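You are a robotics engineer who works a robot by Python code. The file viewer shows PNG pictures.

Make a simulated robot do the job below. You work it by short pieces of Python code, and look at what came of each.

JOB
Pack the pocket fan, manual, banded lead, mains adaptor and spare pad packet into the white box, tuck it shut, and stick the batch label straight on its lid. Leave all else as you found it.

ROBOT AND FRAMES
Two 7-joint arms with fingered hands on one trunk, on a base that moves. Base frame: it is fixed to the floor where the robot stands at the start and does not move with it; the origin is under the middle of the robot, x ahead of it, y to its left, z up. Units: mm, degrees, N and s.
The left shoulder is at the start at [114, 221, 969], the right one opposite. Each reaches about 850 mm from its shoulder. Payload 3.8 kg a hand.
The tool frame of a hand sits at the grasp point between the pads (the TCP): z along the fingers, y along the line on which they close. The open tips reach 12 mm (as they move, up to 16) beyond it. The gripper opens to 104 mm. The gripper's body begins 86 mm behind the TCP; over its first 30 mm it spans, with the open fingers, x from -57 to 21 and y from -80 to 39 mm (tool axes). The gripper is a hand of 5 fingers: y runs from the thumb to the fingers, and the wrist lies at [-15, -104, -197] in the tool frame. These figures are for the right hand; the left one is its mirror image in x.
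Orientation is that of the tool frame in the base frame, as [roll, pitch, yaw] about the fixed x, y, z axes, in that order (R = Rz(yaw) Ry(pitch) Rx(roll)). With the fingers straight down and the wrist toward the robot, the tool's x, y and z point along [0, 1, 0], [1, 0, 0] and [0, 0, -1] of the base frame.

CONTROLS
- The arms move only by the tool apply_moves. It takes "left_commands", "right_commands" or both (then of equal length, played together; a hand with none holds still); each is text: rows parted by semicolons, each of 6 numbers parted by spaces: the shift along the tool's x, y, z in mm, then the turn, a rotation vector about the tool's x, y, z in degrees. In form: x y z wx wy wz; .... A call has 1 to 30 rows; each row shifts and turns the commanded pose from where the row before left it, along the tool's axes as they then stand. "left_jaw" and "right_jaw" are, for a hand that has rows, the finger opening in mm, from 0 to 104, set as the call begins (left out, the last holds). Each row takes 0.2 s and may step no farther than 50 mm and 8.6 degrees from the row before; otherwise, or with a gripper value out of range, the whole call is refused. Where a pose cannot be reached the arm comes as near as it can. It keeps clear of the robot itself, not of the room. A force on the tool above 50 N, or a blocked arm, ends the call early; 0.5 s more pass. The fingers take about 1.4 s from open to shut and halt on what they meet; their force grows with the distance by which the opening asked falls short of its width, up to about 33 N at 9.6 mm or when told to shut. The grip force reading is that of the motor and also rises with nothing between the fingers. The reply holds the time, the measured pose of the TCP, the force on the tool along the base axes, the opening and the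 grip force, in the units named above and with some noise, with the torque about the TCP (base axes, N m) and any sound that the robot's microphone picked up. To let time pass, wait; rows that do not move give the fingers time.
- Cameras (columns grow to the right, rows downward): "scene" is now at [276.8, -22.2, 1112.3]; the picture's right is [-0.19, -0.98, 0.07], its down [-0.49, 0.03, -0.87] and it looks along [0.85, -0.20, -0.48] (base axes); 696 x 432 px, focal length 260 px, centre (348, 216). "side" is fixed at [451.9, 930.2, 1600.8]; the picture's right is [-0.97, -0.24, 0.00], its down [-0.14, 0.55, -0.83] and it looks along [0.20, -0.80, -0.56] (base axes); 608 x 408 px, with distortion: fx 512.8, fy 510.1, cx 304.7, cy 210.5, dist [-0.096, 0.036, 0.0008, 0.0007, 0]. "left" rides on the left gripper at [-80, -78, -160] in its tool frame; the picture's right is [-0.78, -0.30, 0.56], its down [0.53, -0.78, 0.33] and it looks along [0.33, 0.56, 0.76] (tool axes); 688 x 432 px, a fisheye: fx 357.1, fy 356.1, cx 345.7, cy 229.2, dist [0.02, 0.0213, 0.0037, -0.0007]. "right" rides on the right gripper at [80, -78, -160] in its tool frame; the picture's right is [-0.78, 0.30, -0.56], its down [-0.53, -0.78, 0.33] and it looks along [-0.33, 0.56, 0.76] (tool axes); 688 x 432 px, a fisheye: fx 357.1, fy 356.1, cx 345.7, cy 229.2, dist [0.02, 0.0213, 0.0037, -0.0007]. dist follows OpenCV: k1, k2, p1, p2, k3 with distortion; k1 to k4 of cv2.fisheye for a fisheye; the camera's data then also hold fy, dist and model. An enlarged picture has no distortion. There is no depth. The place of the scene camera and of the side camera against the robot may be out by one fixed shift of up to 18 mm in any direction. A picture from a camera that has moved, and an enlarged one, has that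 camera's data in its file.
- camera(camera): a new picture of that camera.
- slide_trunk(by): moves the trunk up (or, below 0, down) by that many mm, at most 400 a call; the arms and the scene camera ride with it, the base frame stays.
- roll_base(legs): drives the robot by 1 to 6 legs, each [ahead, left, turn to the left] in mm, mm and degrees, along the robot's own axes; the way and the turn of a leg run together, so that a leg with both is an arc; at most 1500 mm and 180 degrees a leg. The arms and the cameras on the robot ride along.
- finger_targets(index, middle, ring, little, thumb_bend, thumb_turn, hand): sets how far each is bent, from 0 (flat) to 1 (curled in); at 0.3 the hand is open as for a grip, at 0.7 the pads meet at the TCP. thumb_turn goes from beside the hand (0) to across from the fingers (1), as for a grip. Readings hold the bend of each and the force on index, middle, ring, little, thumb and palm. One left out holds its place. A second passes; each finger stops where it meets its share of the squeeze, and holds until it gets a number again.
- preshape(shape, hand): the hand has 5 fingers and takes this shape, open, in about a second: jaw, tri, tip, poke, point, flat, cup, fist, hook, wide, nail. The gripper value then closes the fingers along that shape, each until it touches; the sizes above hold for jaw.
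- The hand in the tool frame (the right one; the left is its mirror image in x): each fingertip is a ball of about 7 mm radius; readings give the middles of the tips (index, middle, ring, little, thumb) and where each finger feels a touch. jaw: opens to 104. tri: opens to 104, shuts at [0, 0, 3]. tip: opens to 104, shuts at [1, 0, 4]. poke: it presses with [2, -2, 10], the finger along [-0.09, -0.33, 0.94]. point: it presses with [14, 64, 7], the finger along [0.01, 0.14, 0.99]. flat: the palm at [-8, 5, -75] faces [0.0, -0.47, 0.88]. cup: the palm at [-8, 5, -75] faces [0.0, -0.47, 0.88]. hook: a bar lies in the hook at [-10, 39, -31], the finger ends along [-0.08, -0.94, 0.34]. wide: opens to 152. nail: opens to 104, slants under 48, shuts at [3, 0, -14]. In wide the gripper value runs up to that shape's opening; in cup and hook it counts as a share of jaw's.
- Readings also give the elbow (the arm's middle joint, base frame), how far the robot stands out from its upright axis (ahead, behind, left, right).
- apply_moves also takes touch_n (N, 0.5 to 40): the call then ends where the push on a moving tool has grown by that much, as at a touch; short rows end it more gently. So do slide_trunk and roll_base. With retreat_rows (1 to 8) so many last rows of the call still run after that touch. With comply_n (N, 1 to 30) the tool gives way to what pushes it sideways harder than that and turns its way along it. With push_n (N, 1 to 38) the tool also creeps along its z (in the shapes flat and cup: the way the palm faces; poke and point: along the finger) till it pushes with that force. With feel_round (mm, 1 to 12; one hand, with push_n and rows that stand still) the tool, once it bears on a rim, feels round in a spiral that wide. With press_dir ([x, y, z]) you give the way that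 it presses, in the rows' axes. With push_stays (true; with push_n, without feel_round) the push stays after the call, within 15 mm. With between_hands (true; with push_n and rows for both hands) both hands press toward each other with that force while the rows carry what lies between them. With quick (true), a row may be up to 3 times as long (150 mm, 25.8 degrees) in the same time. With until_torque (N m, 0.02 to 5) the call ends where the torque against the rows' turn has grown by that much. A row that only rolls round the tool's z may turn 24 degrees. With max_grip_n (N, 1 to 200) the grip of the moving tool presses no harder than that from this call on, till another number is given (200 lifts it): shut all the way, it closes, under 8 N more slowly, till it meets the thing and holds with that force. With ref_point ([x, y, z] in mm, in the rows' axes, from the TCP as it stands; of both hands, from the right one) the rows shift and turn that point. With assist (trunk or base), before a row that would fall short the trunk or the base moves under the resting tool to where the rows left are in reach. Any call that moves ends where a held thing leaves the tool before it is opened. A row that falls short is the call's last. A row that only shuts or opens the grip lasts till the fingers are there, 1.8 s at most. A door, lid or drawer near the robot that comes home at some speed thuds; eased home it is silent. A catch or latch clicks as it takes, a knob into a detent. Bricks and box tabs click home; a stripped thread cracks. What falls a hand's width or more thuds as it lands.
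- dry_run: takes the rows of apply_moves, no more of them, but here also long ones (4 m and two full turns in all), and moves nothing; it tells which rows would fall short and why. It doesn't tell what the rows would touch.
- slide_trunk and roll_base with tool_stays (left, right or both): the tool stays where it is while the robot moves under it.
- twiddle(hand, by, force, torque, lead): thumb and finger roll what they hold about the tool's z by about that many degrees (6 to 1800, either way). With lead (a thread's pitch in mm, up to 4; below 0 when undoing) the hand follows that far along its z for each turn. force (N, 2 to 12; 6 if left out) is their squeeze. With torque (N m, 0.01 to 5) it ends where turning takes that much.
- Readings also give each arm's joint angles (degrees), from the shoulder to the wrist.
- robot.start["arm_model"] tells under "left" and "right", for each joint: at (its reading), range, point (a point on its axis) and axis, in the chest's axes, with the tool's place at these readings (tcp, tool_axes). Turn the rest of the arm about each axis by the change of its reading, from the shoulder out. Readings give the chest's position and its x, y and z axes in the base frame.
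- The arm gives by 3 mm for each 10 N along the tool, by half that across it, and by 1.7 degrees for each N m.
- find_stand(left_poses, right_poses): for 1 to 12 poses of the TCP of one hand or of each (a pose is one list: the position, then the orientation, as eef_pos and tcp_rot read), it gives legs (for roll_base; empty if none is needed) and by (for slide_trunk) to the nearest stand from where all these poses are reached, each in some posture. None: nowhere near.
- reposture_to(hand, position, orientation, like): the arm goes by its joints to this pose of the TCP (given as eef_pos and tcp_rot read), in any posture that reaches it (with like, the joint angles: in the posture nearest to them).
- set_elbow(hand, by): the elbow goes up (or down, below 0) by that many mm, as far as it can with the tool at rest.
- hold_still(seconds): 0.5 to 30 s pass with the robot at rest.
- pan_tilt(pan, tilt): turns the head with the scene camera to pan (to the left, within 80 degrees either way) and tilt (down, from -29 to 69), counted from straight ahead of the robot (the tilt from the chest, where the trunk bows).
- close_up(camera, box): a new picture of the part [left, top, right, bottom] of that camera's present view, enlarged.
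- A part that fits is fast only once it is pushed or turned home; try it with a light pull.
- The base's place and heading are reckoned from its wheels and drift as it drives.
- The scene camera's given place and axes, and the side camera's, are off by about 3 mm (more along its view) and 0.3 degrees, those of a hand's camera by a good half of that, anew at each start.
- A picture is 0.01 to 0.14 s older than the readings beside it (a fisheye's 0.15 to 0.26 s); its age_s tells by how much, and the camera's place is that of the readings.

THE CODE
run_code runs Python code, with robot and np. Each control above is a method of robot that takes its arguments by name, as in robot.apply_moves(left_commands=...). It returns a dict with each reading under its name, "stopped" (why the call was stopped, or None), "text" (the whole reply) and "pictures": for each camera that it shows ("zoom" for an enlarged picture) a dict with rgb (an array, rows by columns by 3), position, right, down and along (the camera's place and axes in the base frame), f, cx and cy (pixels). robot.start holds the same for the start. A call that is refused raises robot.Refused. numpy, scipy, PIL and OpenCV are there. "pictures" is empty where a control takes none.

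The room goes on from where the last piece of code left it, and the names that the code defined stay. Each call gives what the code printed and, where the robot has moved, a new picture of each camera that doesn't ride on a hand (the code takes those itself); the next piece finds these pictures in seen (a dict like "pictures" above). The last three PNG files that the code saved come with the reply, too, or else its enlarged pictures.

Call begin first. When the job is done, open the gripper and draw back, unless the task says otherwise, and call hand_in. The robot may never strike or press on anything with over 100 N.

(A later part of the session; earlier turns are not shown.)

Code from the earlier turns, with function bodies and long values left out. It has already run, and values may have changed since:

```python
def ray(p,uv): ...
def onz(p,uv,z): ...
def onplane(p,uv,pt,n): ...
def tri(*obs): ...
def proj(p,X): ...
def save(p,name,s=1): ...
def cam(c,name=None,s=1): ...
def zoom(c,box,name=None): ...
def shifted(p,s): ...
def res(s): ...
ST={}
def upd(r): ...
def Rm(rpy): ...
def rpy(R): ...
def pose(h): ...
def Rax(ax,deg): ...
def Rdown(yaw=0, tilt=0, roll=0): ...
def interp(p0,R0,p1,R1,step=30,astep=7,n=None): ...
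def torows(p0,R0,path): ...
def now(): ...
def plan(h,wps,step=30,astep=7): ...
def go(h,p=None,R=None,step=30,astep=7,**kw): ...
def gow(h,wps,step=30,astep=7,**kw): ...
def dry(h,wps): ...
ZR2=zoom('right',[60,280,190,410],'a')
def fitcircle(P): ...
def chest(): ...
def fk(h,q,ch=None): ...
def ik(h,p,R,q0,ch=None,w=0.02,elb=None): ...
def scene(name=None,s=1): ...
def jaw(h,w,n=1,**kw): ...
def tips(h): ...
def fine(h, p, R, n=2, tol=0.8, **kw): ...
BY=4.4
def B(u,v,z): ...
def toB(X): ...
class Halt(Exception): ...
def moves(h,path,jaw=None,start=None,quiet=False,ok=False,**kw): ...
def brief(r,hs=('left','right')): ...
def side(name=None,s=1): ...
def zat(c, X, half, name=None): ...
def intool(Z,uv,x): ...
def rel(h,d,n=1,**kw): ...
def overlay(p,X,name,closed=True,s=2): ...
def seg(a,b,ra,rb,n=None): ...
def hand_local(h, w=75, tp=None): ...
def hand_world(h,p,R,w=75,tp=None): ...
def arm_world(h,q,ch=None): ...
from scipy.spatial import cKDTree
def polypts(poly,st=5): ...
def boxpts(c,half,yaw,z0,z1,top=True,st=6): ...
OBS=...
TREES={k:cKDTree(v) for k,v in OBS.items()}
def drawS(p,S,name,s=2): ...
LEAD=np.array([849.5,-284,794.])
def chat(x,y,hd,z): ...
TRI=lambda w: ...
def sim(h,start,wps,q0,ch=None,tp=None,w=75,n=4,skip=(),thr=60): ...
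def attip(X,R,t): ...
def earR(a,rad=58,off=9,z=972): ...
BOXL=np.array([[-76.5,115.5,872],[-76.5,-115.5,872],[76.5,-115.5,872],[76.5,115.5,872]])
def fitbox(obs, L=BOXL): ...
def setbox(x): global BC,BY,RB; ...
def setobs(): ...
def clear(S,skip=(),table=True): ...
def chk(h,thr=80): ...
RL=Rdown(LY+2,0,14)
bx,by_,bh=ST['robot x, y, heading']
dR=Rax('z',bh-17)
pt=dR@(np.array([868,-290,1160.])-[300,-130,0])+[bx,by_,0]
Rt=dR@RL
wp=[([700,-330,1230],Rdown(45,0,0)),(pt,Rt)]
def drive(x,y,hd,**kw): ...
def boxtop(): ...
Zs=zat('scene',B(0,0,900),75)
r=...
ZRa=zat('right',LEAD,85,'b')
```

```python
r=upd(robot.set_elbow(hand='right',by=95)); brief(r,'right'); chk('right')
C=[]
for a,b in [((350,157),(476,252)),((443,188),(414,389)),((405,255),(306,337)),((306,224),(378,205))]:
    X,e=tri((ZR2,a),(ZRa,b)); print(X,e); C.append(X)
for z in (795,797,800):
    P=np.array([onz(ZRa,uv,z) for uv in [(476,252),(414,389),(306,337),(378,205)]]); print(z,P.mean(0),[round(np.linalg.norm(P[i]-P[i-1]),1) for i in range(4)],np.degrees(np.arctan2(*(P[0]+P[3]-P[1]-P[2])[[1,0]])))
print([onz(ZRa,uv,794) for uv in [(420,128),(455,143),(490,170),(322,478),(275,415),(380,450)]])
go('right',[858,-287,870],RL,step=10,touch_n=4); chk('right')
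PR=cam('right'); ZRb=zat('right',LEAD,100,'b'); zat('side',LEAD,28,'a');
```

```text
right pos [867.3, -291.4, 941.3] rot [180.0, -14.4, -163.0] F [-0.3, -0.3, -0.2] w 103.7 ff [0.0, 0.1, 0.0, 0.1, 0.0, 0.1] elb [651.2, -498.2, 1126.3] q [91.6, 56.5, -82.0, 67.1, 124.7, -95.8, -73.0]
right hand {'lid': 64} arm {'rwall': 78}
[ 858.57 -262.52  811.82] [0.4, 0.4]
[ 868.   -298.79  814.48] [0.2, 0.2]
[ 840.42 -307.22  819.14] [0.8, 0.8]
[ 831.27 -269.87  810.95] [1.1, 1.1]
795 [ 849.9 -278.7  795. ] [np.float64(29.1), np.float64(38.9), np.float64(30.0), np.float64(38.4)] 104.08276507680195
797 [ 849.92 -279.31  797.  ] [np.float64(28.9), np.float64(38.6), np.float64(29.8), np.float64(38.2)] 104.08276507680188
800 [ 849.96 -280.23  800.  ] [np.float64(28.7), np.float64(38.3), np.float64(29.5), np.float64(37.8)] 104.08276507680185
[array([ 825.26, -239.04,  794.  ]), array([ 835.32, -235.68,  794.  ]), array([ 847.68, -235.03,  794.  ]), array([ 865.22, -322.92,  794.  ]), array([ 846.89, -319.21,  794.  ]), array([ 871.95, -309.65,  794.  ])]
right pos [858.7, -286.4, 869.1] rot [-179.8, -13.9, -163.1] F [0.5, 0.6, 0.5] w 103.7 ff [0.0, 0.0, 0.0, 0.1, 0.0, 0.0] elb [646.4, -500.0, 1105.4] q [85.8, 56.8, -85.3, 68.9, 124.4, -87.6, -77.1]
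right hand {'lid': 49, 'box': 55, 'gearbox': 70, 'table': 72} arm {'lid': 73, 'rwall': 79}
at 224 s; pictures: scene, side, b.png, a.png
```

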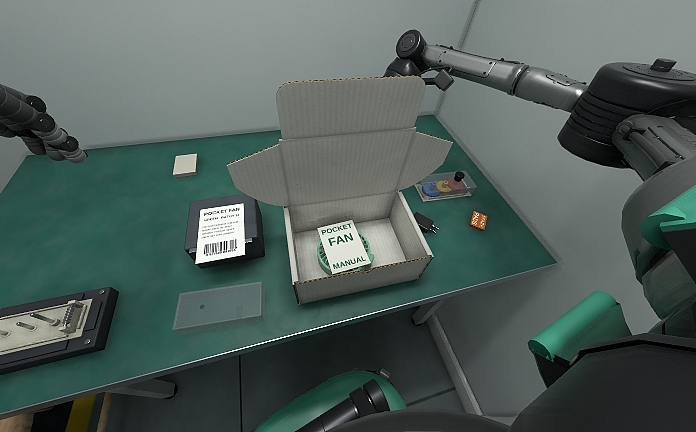

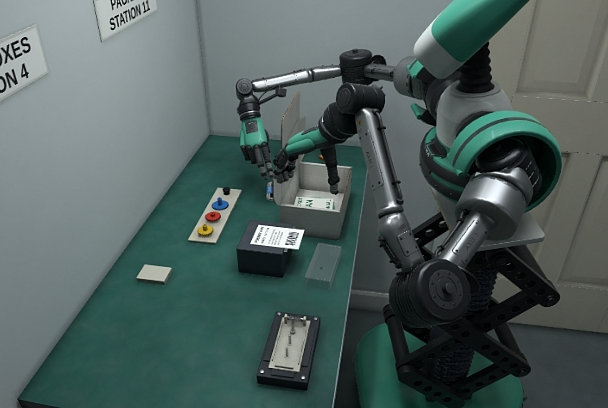

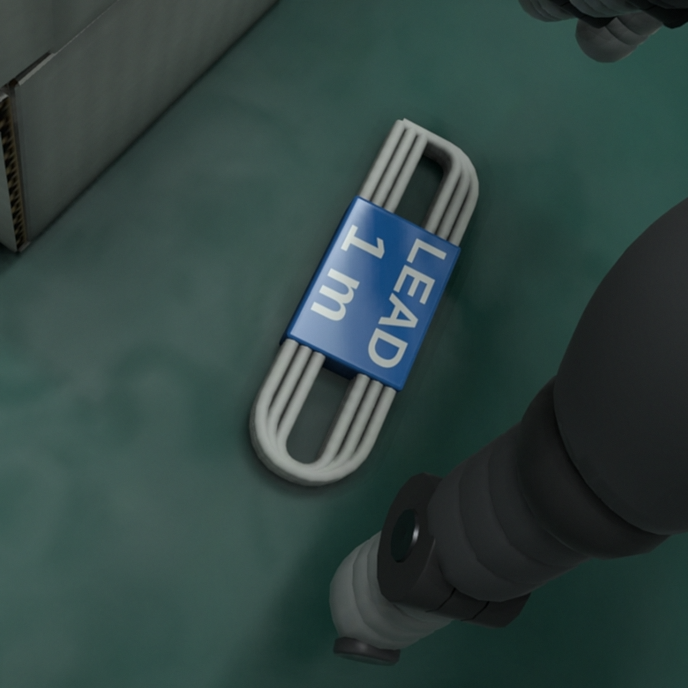

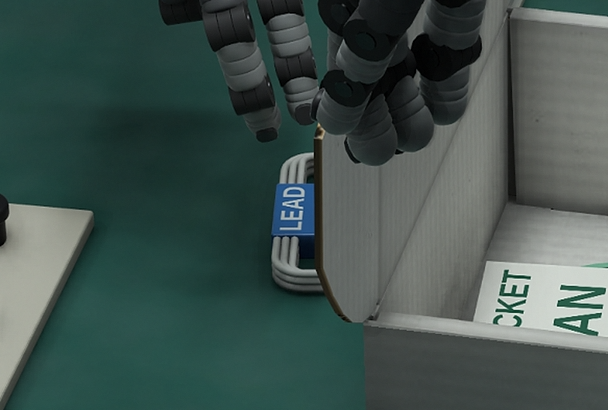

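```python
Zd=zat('side',LEAD,28)
print(tri((ZRb,(462,247)),(Zd,(272,236))),tri((ZRb,(403,391)),(Zd,(277,183))))
for a,b in [((462,247),(476,252)),((403,391),(414,389)),((285,335),(306,337)),((357,196),(378,205))]: print(tri((ZRb,a),(ZRa,b)))
for z in (797,800,803):
    P=np.array([onz(ZRb,uv,z) for uv in [(462,247),(403,391),(285,335),(357,196)]]); print(z,P.mean(0),[round(np.linalg.norm(P[i]-P[i-1]),1) for i in range(4)],np.degrees(np.arctan2(*(P[0]+P[3]-P[1]-P[2])[[1,0]])))
    print('   ends',onz(ZRb,(435,133),z-2),onz(ZRb,(300,478),z-2),'low',onz(ZRb,(300,486),786))
```

```text
(array([ 857.04, -256.86,  795.1 ]), [0.5, 0.5]) (array([ 866.84, -294.56,  796.16]), [0.6, 0.6])
(array([ 858.94, -250.56,  781.09]), [0.6, 0.6])
(array([ 869.71, -288.65,  776.69]), [0.4, 0.4])
(array([ 838.18, -293.18,  762.29]), [0.6, 0.6])
(array([ 829.08, -257.58,  777.93]), [0.9, 0.9])
797 [ 848.08 -280.06  797.  ] [np.float64(29.3), np.float64(38.4), np.float64(30.2), np.float64(38.1)] 104.3675790560733
   ends [ 833.28 -236.84  795.  ] [ 861.08 -323.    795.  ] low [ 862.85 -322.52  786.  ]
800 [ 848.01 -281.17  800.  ] [np.float64(29.0), np.float64(37.9), np.float64(29.8), np.float64(37.6)] 104.36757905607347
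   ends [ 833.39 -238.46  798.  ] [ 860.85 -323.58  798.  ] low [ 862.85 -322.52  786.  ]
803 [ 847.94 -282.28  803.  ] [np.float64(28.6), np.float64(37.4), np.float64(29.4), np.float64(37.2)] 104.36757905607337
   ends [ 833.5  -240.08  801.  ] [ 860.63 -324.17  801.  ] low [ 862.85 -322.52  786.  ]
at 224 s; pictures: 285_zoom.png
```

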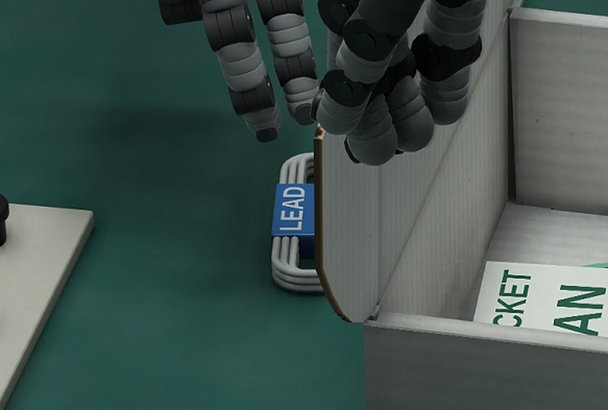

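```python
RL=Rdown(105.0,1.4,11); pg=np.array([848.3,-279.6,794.0])
sim('right',pose('right'),[(pg+[0,0,25],RL),(pg,RL)],ST['right_joint angles'],tp=TRI(104))
go('right',pg+[0,0,28],RL,step=8,touch_n=3); chk('right'); now(); fine('right',pg+[0,0,28],RL,n=1)
r=go('right',pg,RL,step=3,touch_n=2.5,ok=True); now(); print(ST['right_eef_pos'],ST['right_mean force'],tips('right')); chk('right')
PR=cam('right','r'); zat('side',LEAD,28,'a');
```

```text
[ 848. -280.  819.] err 0.0 q [ 80.  59. -86.  72. 125. -78. -80.] elb [ 638. -507. 1089.] {'h.lid': 16, 'h.box': 46, 'h.plate': 59, 'h.table': 24, 'a.lid': 41}
[ 848. -280.  794.] err 0.0 q [ 78.  57. -86.  69. 125. -76. -83.] elb [ 640. -501. 1080.] {'h.lid': 16, 'h.box': 46, 'h.plate': 43, 'h.table': -1, 'a.lid': 30}
right pos [847.6, -281.1, 822.9] rot [178.5, -11.3, -164.9] F [0.2, 0.3, -0.1] w 103.7 ff [0.0, 0.1, 0.0, 0.1, 0.0, 0.0] elb [634.6, -509.5, 1087.9] q [79.3, 59.3, -84.4, 72.9, 124.6, -78.8, -79.7]
right hand {'lid': 16, 'box': 46, 'gearbox': 68, 'plate': 62, 'table': 28} arm {'lid': 43, 'rwall': 68}
right at [847.4, -278.9, 821.9] [178.8, -10.8, -165.0] F [-0.4, -0.3, -1.0]
right pos [850.6, -279.7, 792.6] rot [178.3, -10.6, -164.9] F [0.0, 0.5, 0.5] w 103.7 ff [0.1, 0.0, 0.0, 0.1, 0.1, 0.0] elb [639.6, -500.4, 1079.6] q [76.5, 56.9, -85.4, 69.0, 125.1, -76.4, -83.6]
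[850.5, -279.7, 792.7] [0.21, -0.07, -0.5] [[ 827.75 -226.46  794.01]
 [ 843.03 -220.31  788.98]
 [ 886.03 -278.74  841.96]
 [ 898.01 -277.98  846.1 ]
 [ 865.36 -337.44  788.99]]
right hand {'lid': 17, 'box': 49, 'gearbox': 69, 'plate': 41, 'table': -2} arm {'lid': 29, 'rwall': 77}
at 230 s; pictures: scene, side, r.png, a.png
```

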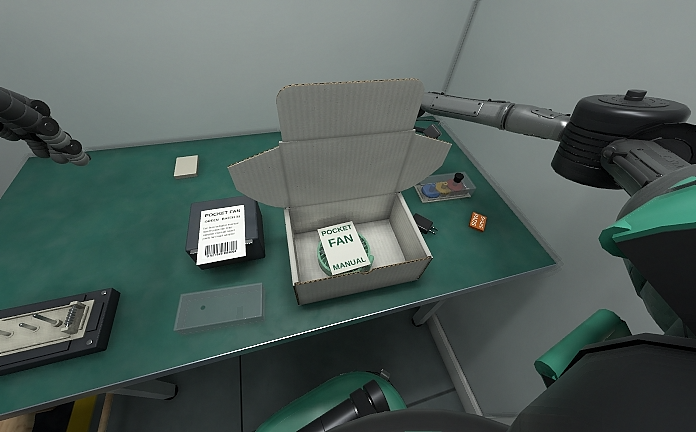

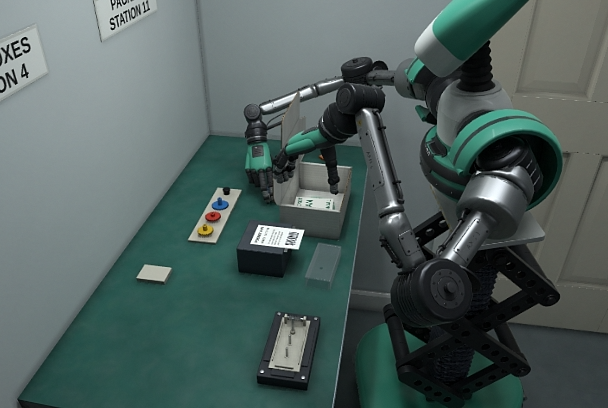

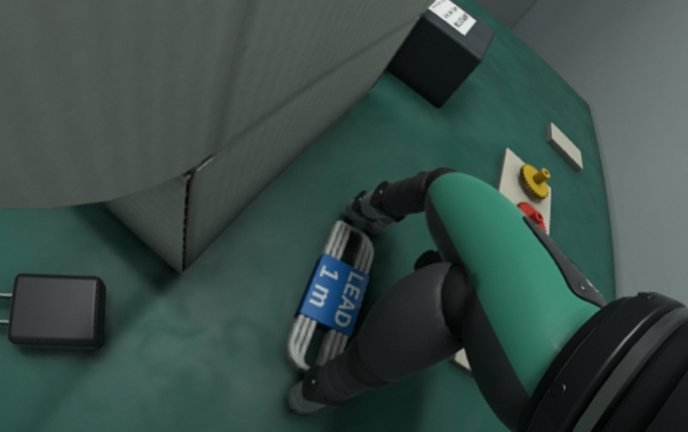

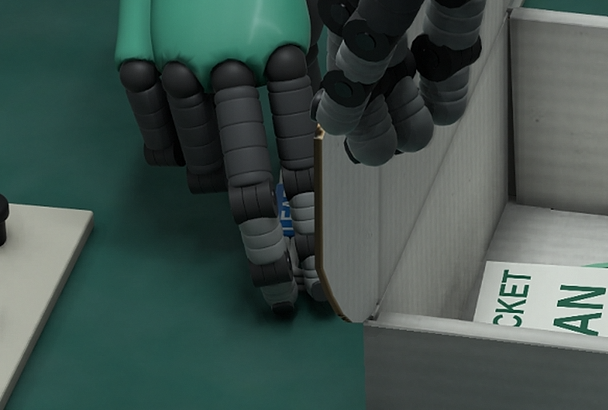

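```python
rel('right',[-1.8,0,0.5],1); now(); print(ST['right_eef_pos'])
r=jaw('right',75,8,max_grip_n=8); brief(r,'right'); print(tips('right'))
cam('right','l')
rel('right',[3,0,20],7); r=now(); print(r['right_finger forces'],r['right_gripper_width'])
PR=cam('right','r'); zat('side',LEAD,28,'a');
```

```text
right pos [847.0, -281.7, 793.6] rot [178.3, -10.6, -164.9] F [-0.5, -0.2, -0.3] w 103.7 ff [0.0, 0.0, 0.1, 0.1, 0.0, 0.1] elb [639.0, -502.8, 1081.0] q [76.4, 57.4, -85.4, 69.9, 125.0, -76.2, -83.3]
[846.9, -281.5, 793.5]
right pos [847.0, -281.4, 793.5] rot [178.3, -10.6, -164.9] F [0.1, 0.3, -0.5] w 86.0 ff [4.0, 4.0, 0.0, 0.0, 8.0, 0.1] elb [637.1, -501.2, 1081.3] q [76.4, 57.4, -85.4, 69.8, 125.0, -76.2, -83.3]
[[ 825.15 -236.33  792.46]
 [ 841.04 -230.6   789.45]
 [ 883.63 -279.3   852.2 ]
 [ 896.28 -276.87  855.06]
 [ 859.18 -329.78  789.  ]]
right pos [850.6, -280.1, 812.1] rot [178.3, -10.6, -164.9] F [-0.3, -0.4, -0.6] w 86.0 ff [3.8, 4.1, 0.1, 0.0, 7.9, 0.1] elb [638.3, -503.7, 1087.1] q [78.0, 58.0, -84.4, 70.9, 124.6, -77.9, -81.5]
[3.9, 4.0, 0.0, 0.0, 8.0, 0.0] 86.0
at 236 s; pictures: scene, side, l.png, r.png, a.png
```

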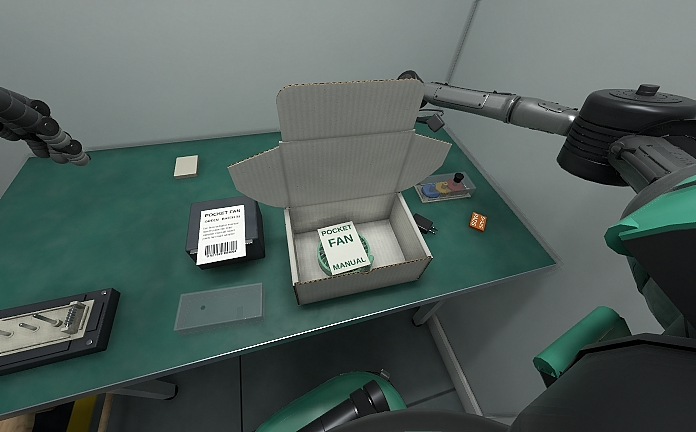

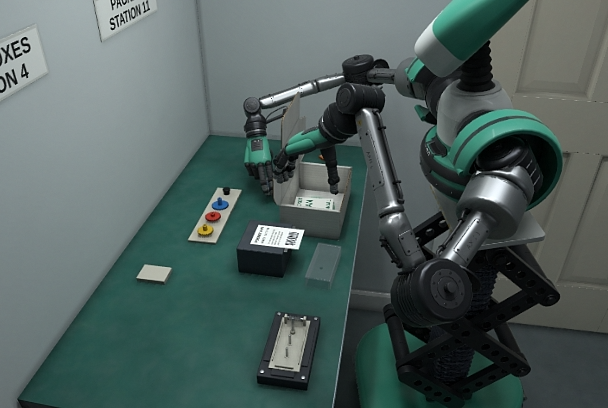

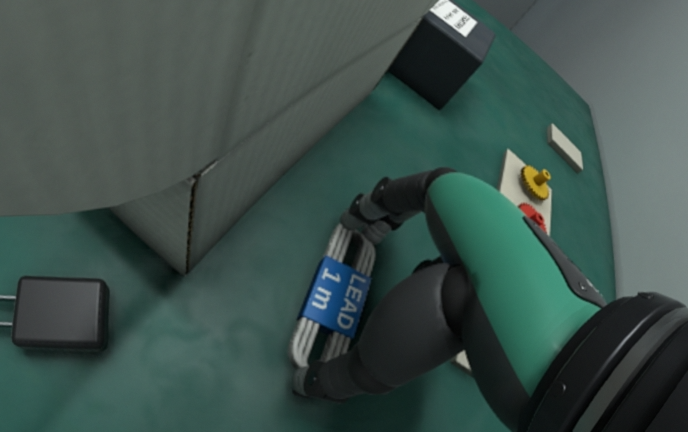

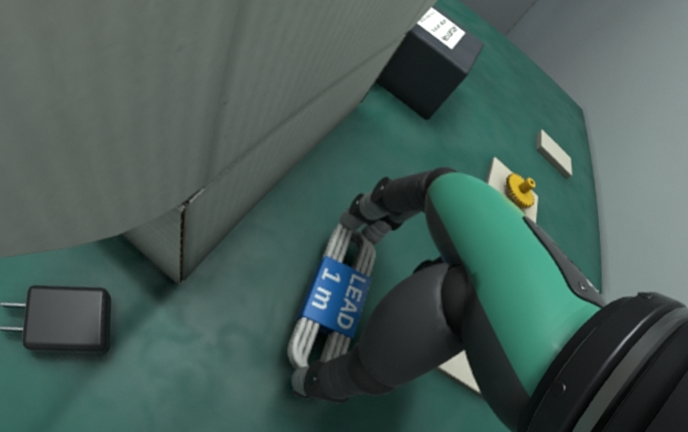

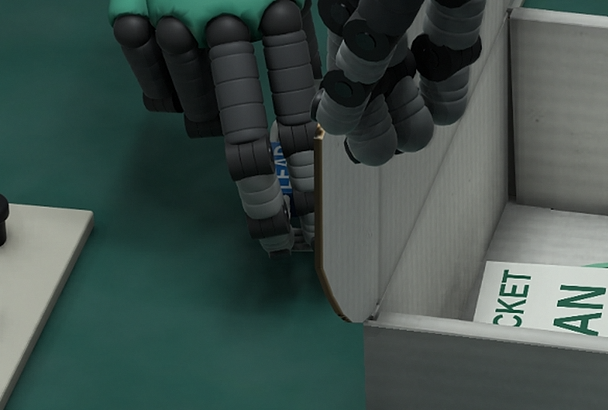

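```python
RLg=pose('right')[1]
gow('right',[([860,-286,870],RLg),([868,-292,950],RLg)],step=15); chk('right')
r=upd(robot.slide_trunk(by=220)); brief(r,'right'); chk('right')
if r['stopped']: raise Halt(r['stopped'])
drive(227,0,0.4); chk('right')
PR=cam('right','r')
```

```text
right pos [868.5, -292.3, 951.6] rot [178.1, -11.0, -164.9] F [0.0, 0.1, -0.7] w 86.6 ff [3.8, 3.8, 0.0, 0.0, 7.9, 0.0] elb [640.9, -508.2, 1130.4] q [90.5, 59.7, -79.5, 70.7, 125.3, -92.6, -72.3]
right hand {'lid': 69} arm {'rwall': 66}
right pos [868.7, -290.6, 1169.9] rot [178.2, -10.6, -164.9] F [0.1, 0.6, -0.6] w 88.0 ff [3.7, 3.5, 0.0, 0.0, 7.3, 0.0] elb [629.9, -454.9, 1291.3] q [64.1, 41.9, -38.5, 55.4, 95.8, -108.0, -72.7]
right hand {} arm {}
left pos [626.1, 133.8, 1293.0] rot [-179.6, 0.0, 55.6] F [1.1, 0.3, 0.1] w 88.3 ff [0.1, 0.0, 0.0, 0.0, 0.1, 0.1] elb [429.0, 430.0, 1283.7] q [58.2, 47.6, -31.8, 126.6, 72.3, -96.6, 25.6]
right pos [736.3, -308.0, 1171.2] rot [178.4, -10.9, 179.1] F [-0.2, 0.5, -0.5] w 85.9 ff [3.7, 3.8, 0.1, 0.0, 7.5, 0.0] elb [462.6, -398.3, 1297.1] q [64.5, 41.6, -38.7, 55.0, 95.8, -108.3, -72.5]
[228.5, 5.1, 0.5]
right hand {'lid': 65} arm {}
at 245 s; pictures: scene, side, r.png
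```

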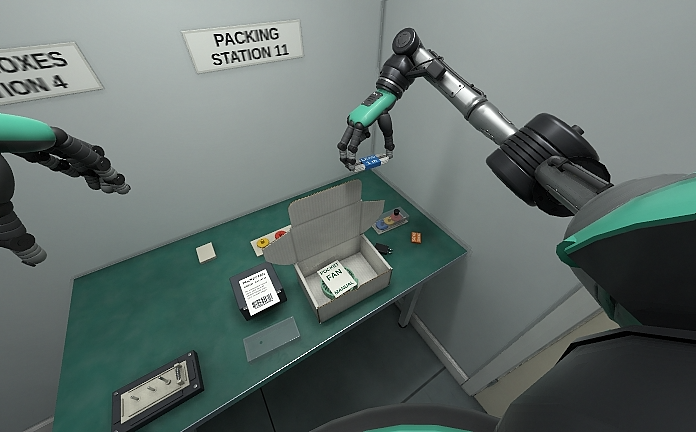

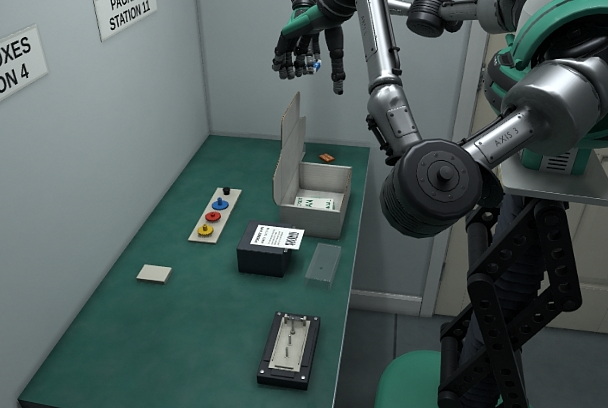

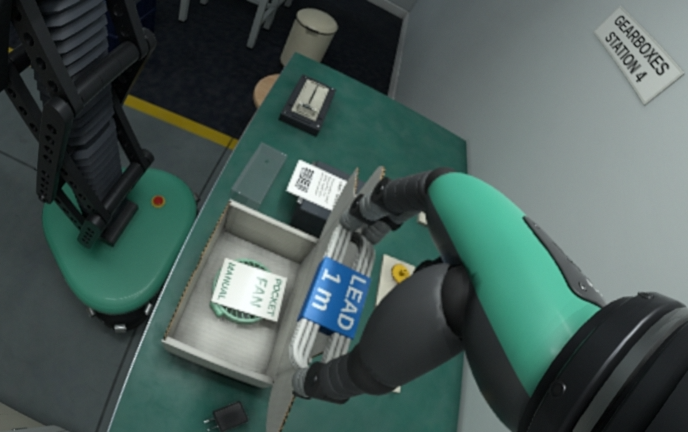

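```python
go('left',[600,260,1290],Rdown(-25,0))
Rp=Rdown(BY+8,1.4,9)
gow('right',[([670,-300,1175],Rdown(70,1.4,11)),(B(-45,10,1180),Rp)],step=25,astep=6); chk('right')
r=upd(robot.slide_trunk(by=-215)); brief(r,'right'); chk('right'); chk('left')
upd(robot.pan_tilt(pan=-22,tilt=38))
sim('right',pose('right'),[(B(-3,24,930),Rp),(B(0,24,828),Rp)],ST['right_joint angles'],tp=TRI(96));
PR=cam('right'); overlay(PR,boxtop(),'r')
```

```text
left pos [600.2, 259.1, 1292.2] rot [179.8, 0.2, 64.7] F [-0.2, 0.2, -0.5] w 88.3 ff [0.0, 0.0, 0.1, 0.1, 0.0, 0.0] elb [292.9, 507.0, 1321.5] q [30.0, 76.0, -2.5, 131.2, 86.7, -84.0, 19.1]
right pos [647.5, -205.6, 1180.0] rot [178.6, -9.1, 100.6] F [-0.1, -0.6, -0.6] w 85.8 ff [3.3, 3.6, 0.0, 0.0, 7.3, 0.0] elb [317.2, -495.7, 1308.0] q [31.2, 74.1, -28.3, 131.6, 63.8, -66.8, 43.9]
right hand {} arm {}
right pos [647.5, -204.8, 967.3] rot [178.5, -9.1, 100.8] F [-0.5, 0.3, -1.7] w 85.8 ff [3.4, 3.7, 0.0, 0.0, 7.4, 0.1] elb [322.9, -507.7, 1122.7] q [23.4, 83.4, -13.0, 139.6, 67.2, -62.5, 48.1]
right hand {'lid': 59} arm {}
left hand {} arm {}
[ 690. -191.  930.] err 0.0 q [ 32.  66. -25. 131.  56. -70.  43.] elb [ 363. -481. 1045.] {'h.lid': 15, 'h.box': 49}
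[ 693. -191.  828.] err 0.0 q [ 22.  63. -32. 125.  42. -57.  43.] elb [ 346. -472. 1016.] {'h.lid': 13, 'h.box': 9, 'h.table': 33}
at 254 s; pictures: scene, side, r.png
```

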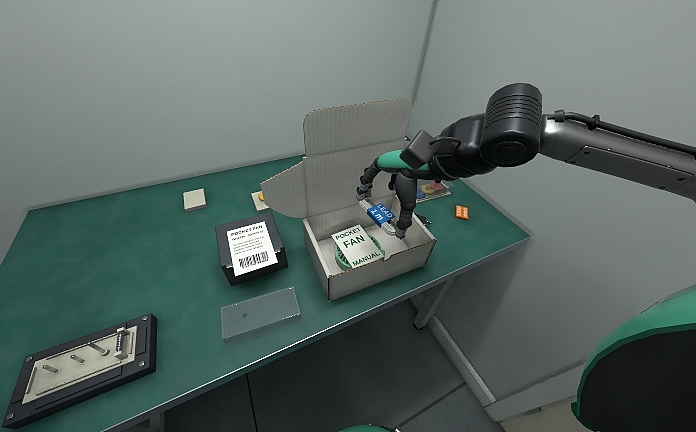

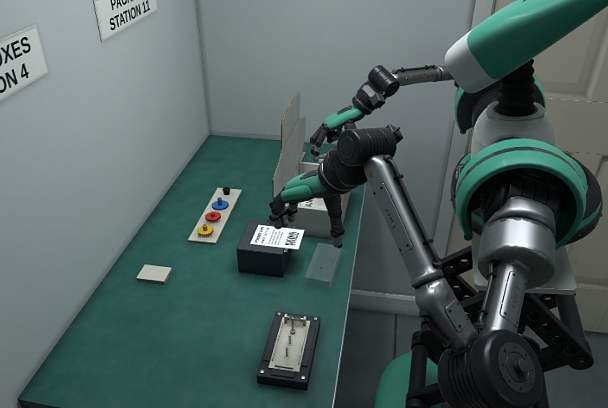

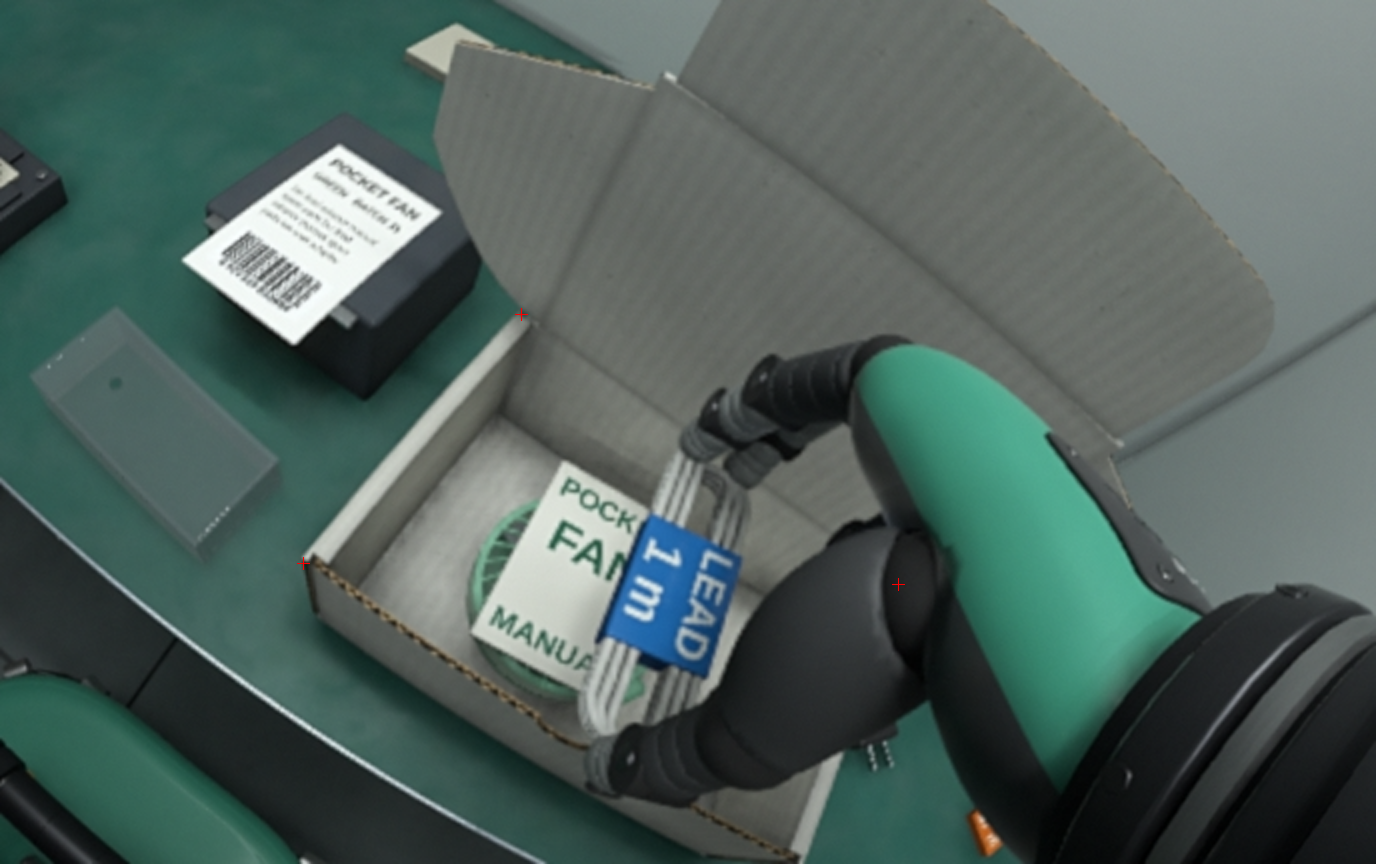

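```python
go('right',B(-2,22,925),Rp,step=12)
go('right',B(0,22,845),Rp,step=10,touch_n=3); print(toB(ST['right_eef_pos']))
r=go('right',B(0,22,818),Rp,step=2,touch_n=2,ok=True); r=now(); print(toB(ST['right_eef_pos']),r['right_mean force'])
PR=cam('right','r'); zat('scene',B(0,18,830),45,'a');
```

```text
right pos [690.4, -193.7, 923.9] rot [178.4, -9.0, 100.3] F [0.6, 0.0, 0.2] w 85.8 ff [3.4, 3.7, 0.0, 0.0, 7.4, 0.0] elb [360.2, -483.1, 1046.2] q [30.5, 66.6, -24.4, 131.0, 55.1, -69.0, 43.1]
right pos [694.1, -193.0, 845.1] rot [178.4, -9.0, 100.9] F [0.0, -0.2, 0.1] w 85.8 ff [3.4, 3.6, 0.0, 0.0, 7.4, 0.0] elb [347.0, -476.1, 1022.9] q [22.6, 64.0, -29.3, 126.4, 44.9, -59.3, 42.3]
[  1.34  21.65 845.1 ]
right pos [693.1, -192.1, 829.6] rot [178.8, -8.9, 100.7] F [-0.6, 0.7, 0.8] w 85.8 ff [3.9, 3.7, 0.0, 0.1, 7.6, 0.0] elb [344.7, -473.2, 1015.3] q [21.5, 62.8, -30.5, 125.0, 42.9, -57.9, 42.0]
  >> stopped in row 12 (right hand): the force on the tool changed by as much as was asked; the commanded pose now lies on the row's line, as far along as the tool got
[  0.47  22.29 829.  ] [0.0, 0.2, 0.75]
at 263 s; pictures: scene, side, r.png, a.png
```

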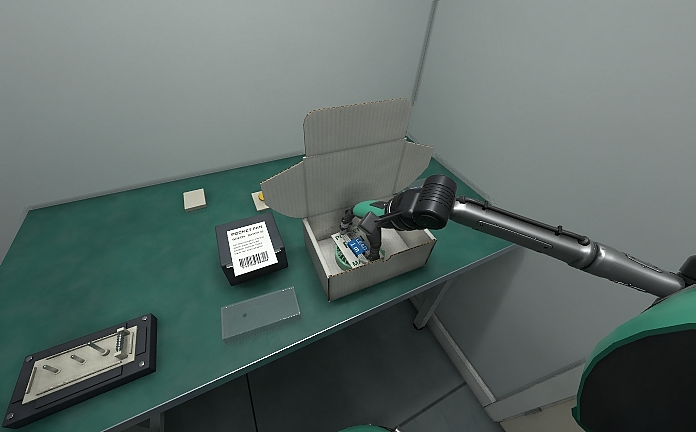

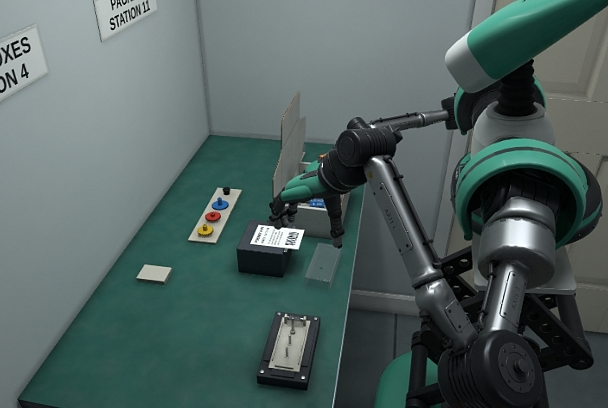

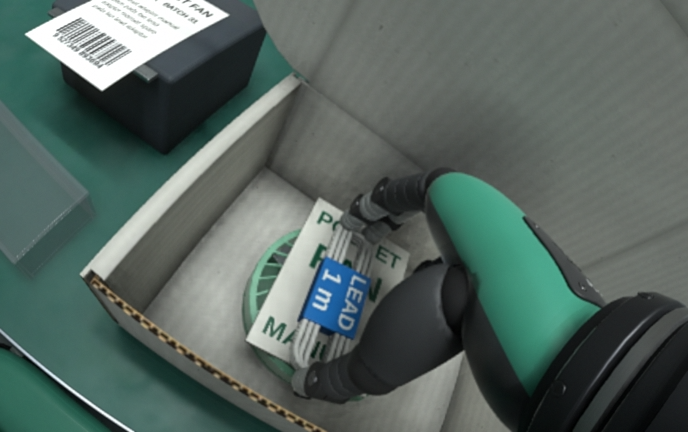

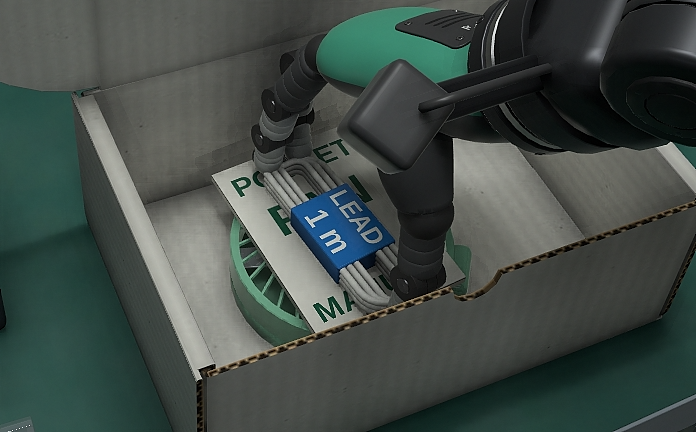

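```python
r=jaw('right',97,3); brief(r,'right')
go('right',B(-1,22,880),Rp,step=8,touch_n=3)
go('right',B(-20,10,940),Rp,step=15)
go('right',[640,-420,930],Rdown(0,0,0)); chk('right')
PRa=cam('right','r'); ZA1=zat('right',[750,-387,795],55,'a'); ZP1=zat('scene',[735,-460,790],40,'b')
```

```text
right pos [693.2, -192.6, 828.9] rot [178.8, -8.9, 100.7] F [-0.7, 0.3, -0.1] w 97.1 ff [0.1, 0.0, 0.0, 0.0, 0.0, 0.1] elb [343.0, -471.6, 1017.7] q [21.4, 63.0, -30.4, 125.0, 43.0, -57.8, 42.0]
right pos [692.5, -193.3, 879.2] rot [178.8, -8.9, 100.7] F [-0.8, 0.5, -0.6] w 97.0 ff [0.1, 0.0, 0.0, 0.0, 0.1, 0.1] elb [349.8, -480.6, 1029.9] q [25.5, 65.2, -26.9, 128.9, 49.3, -63.8, 42.4]
right pos [671.1, -206.3, 939.9] rot [178.8, -8.9, 100.2] F [0.1, -0.3, 0.5] w 97.0 ff [0.0, 0.1, 0.0, 0.1, 0.0, 0.1] elb [339.7, -498.8, 1072.1] q [26.0, 73.8, -18.6, 134.8, 60.2, -66.5, 44.6]
right pos [642.5, -418.8, 929.2] rot [179.8, -0.3, 90.0] F [0.2, 0.8, -0.4] w 97.0 ff [0.0, 0.1, 0.0, 0.0, 0.0, 0.1] elb [255.6, -474.8, 1295.9] q [27.8, 123.9, -42.9, 126.5, 86.3, -22.4, 30.8]
right hand {'lid': 75} arm {}
at 271 s; pictures: scene, side, r.png, a.png, b.png
```

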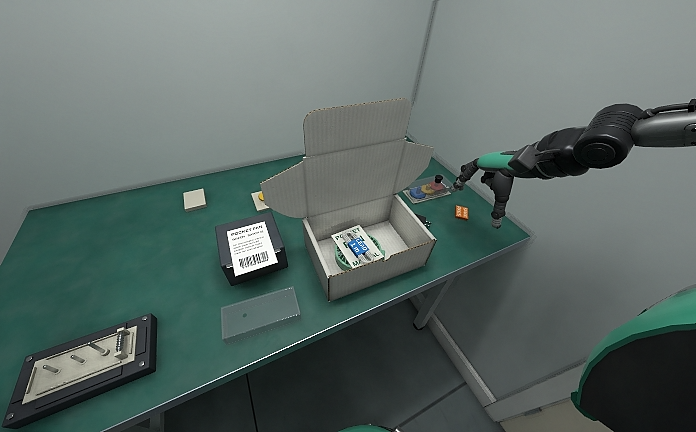

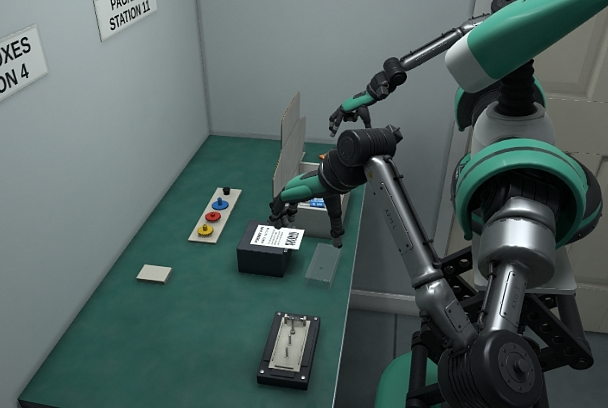

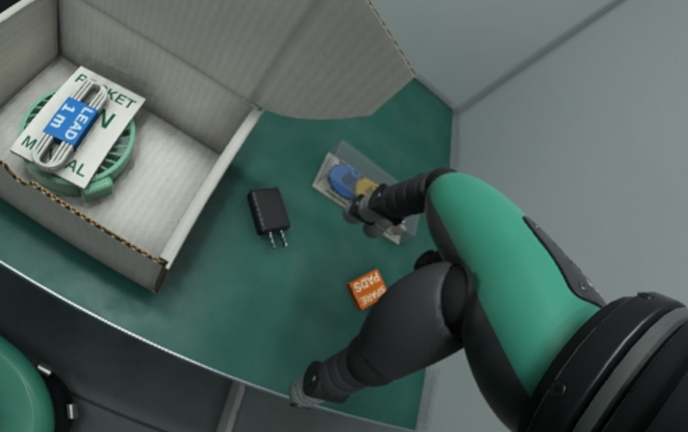

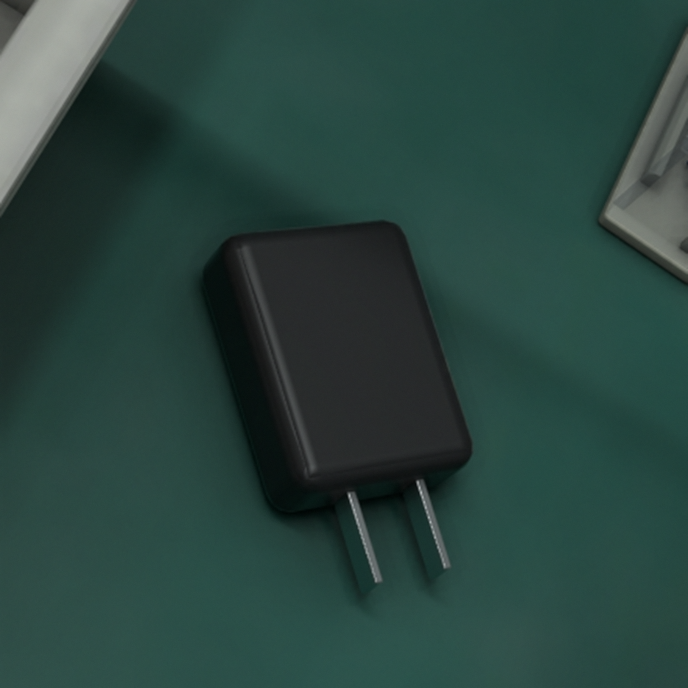

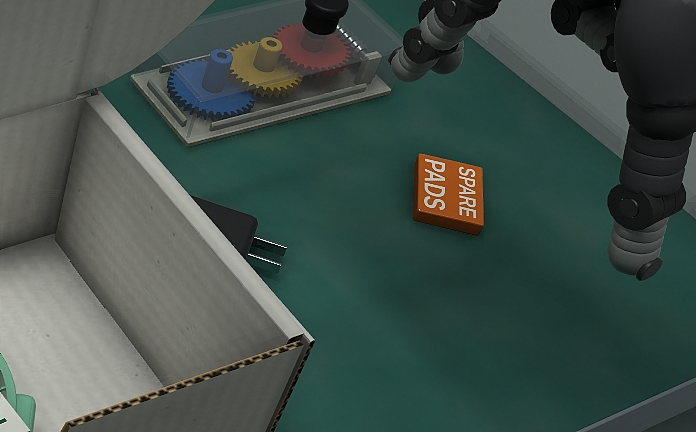

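```python
print(tri((ZA1,(377,581)),(ZR2,(368,675))),tri((ZA1,(447,567)),(ZR2,(408,663))))
for z in (795,797,800):
    P=np.array([onz(ZA1,uv,z) for uv in [(226,236),(398,218),(474,458),(303,487)]]); print(z,P.mean(0),[round(np.linalg.norm(P[i]-P[i-1]),1) for i in range(4)],np.degrees(np.arctan2(*(P[0]+P[1]-P[3]-P[2])[[1,0]])))
print(onz(ZA1,(274,511),783),onz(ZA1,(200,272),783))
AD=np.array([750,-387,794.])
for yaw in (-46,-36):
  for roll in (0,8,14):
    for tilt in (0,-5):
      print(yaw,roll,tilt,{k:v for k,v in clear(hand_world('right',AD,Rdown(yaw,tilt,roll),tp=TRI(48))).items() if v<50})
```

```text
(array([ 719.52, -409.17,  787.58]), [0.7, 0.7]) (array([ 728.26, -418.64,  788.04]), [0.8, 0.8])
795 [ 749.82 -385.55  795.  ] [np.float64(43.7), np.float64(31.6), np.float64(44.3), np.float64(31.3)] 43.61063375962662
797 [ 748.55 -385.24  797.  ] [np.float64(43.4), np.float64(31.4), np.float64(44.0), np.float64(31.1)] 43.61063375962657
800 [ 746.65 -384.78  800.  ] [np.float64(42.9), np.float64(31.1), np.float64(43.5), np.float64(30.8)] 43.61063375962666
[ 723.03 -389.16  783.  ] [ 753.61 -359.49  783.  ]
-46 0 0 {'lid': -11, 'box': 10, 'gearbox': 14, 'table': 0}
-46 0 -5 {'lid': -20, 'box': 16, 'gearbox': 11, 'table': -3}
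-46 8 0 {'lid': 7, 'box': 17, 'gearbox': 16, 'table': -2}
-46 8 -5 {'lid': -2, 'box': 23, 'gearbox': 14, 'table': -4}
-46 14 0 {'lid': 20, 'box': 23, 'gearbox': 19, 'table': -3}
-46 14 -5 {'lid': 12, 'box': 27, 'gearbox': 16, 'table': -5}
-36 0 0 {'lid': 9, 'box': 14, 'gearbox': 14, 'table': 0}
-36 0 -5 {'lid': -2, 'box': 19, 'gearbox': 11, 'table': -3}
-36 8 0 {'lid': 21, 'box': 23, 'gearbox': 14, 'table': -2}
-36 8 -5 {'lid': 13, 'box': 28, 'gearbox': 11, 'table': -4}
-36 14 0 {'lid': 30, 'box': 29, 'gearbox': 15, 'table': -3}
-36 14 -5 {'lid': 24, 'box': 32, 'gearbox': 12, 'table': -5}
at 271 s; pictures: none, as the robot has not moved
```

```python
th=np.linspace(0,2*np.pi,60)
fanp=[B(5+52*np.cos(t),16+52*np.sin(t),z) for t in th for z in (790,800,813)]+[B(-42+a,-32+b,z) for a in(-8,0,8) for b in(-8,0,8) for z in (795,810)]
manp=[B(u,v,818) for u in np.linspace(-45,62,20) for v in np.linspace(-22,55,15)]+[B(u,v,832) for u in np.linspace(-45,45,15) for v in np.linspace(5,40,6)]
OBS['in']=np.array(fanp+manp); TREES['in']=cKDTree(OBS['in'])
res_=[]
for u in (-35,-20,0,15,30):
  best=[]
  for v in (-58,-63,-68):
    for yaw in (30,45,60,75,90):
      for roll in (-8,0,6):
        for tilt in (-8,0):
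          c=clear(hand_world('right',B(u,v,798),Rdown(BY+yaw,tilt,roll),tp=TRI(42)),skip=('disp','gearbox','plate','cover','jig'),table=False)
          best.append((min(c['lid'],c['box'],c['in']),u,v,yaw,roll,tilt,c['lid'],c['box'],c['in']))
  best.sort(reverse=True); print(best[:4]); print('   roll6',[b for b in best if b[4]==6][:2])
```

```text
[(-4, -35, -68, 30, 0, -8, 49, -4, -2), (-5, -35, -63, 45, 6, 0, 48, -2, -5), (-5, -35, -68, 45, 6, -8, 40, 0, -5), (-5, -35, -68, 45, 0, -8, 46, 0, -5)]
   roll6 [(-5, -35, -63, 45, 6, 0, 48, -2, -5), (-5, -35, -68, 45, 6, -8, 40, 0, -5)]
[(-3, -20, -68, 30, 0, -8, 34, 0, -3), (-4, -20, -58, 45, 6, 0, 33, 3, -4), (-4, -20, -58, 45, 0, 0, 39, 7, -4), (-4, -20, -68, 30, -8, 0, 51, -4, -4)]
   roll6 [(-4, -20, -58, 45, 6, 0, 33, 3, -4), (-6, -20, -58, 60, 6, 0, 30, -3, -6)]
[(0, 0, -68, 30, 0, -8, 14, 0, 1), (-1, 0, -68, 30, -8, 0, 31, 3, -1), (-2, 0, -68, 30, -8, -8, 20, 7, -2), (-3, 0, -63, 30, 6, -8, 10, -3, -3)]
   roll6 [(-3, 0, -63, 30, 6, -8, 10, -3, -3), (-4, 0, -58, 45, 6, 0, 13, 3, -4)]
[(4, 15, -68, 30, -8, -8, 5, 4, 5), (3, 15, -68, 30, -8, 0, 16, 3, 5), (1, 15, -63, 30, -8, 0, 16, 8, 1), (0, 15, -63, 30, 0, 0, 10, 0, 4)]
   roll6 [(-3, 15, -58, 30, 6, 0, 5, -3, 1), (-3, 15, -63, 45, 6, 0, -2, -2, -3)]
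[(-4, 30, -63, 45, -8, 0, -2, -4, -2), (-4, 30, -68, 45, -8, 0, -2, -4, 3), (-5, 30, -63, 60, -8, 0, -2, -5, -5), (-5, 30, -68, 60, -8, 0, -2, -5, -2)]
   roll6 [(-9, 30, -58, 30, 6, 0, -9, -9, 4), (-9, 30, -63, 30, 6, 0, -9, -8, 9)]
at 271 s; pictures: none, as the robot has not moved
```

```python
AD=np.array([749.5,-385.7,794.0]); Ra=Rdown(-42,1.0,9)
r=jaw('right',50,4)
wp=[([690,-410,900],Rdown(-25,0,5)),(AD+[-12,-8,60],Ra),(AD+[0,0,28],Ra),(AD,Ra)]
sim('right',pose('right'),wp,ST['right_joint angles'],tp=TRI(50),thr=40)
dry('right',wp)
gow('right',wp[:2],step=15,astep=5); chk('right',50)
PR=cam('right','r'); ZA2=zat('right',AD,60,'a')
```

```text
[ 690. -410.  900.] err 0.0 q [ 26. 103. -35. 123.  57. -48.  73.] elb [ 293. -507. 1207.] {}
[ 738. -394.  854.] err 0.0 q [ 29.  79. -34. 115.  38. -68.  86.] elb [ 335. -502. 1090.] {'h.lid': 19, 'h.box': 32, 'h.gearbox': 36}
[ 750. -386.  822.] err 0.0 q [ 29.  72. -36. 111.  33. -67.  86.] elb [ 347. -491. 1061.] {'h.lid': 13, 'h.box': 20, 'h.gearbox': 20, 'h.table': 27}
[ 750. -386.  794.] err 0.0 q [ 28.  70. -38. 108.  29. -65.  87.] elb [ 348. -487. 1049.] {'h.lid': 15, 'h.box': 18, 'h.gearbox': 16, 'h.table': -1}
every row is in reach
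right fingertips at the last pose, as now bent (base frame): [[778.0, -400.0, 792.0], [767.0, -413.0, 789.0], [720.0, -405.0, 844.0], [711.0, -414.0, 849.0], [724.0, -364.0, 790.0]]
right pos [736.3, -394.6, 852.9] rot [179.0, -8.9, 48.1] F [-0.1, -0.8, 0.4] w 50.0 ff [0.0, 0.0, 0.0, 0.1, 0.0, 0.0] elb [334.1, -500.4, 1081.7] q [24.6, 77.0, -28.9, 115.0, 37.2, -68.9, 85.2]
right hand {'lid': 20, 'box': 33, 'gearbox': 36} arm {}
at 276 s; pictures: scene, side, r.png, a.png
```

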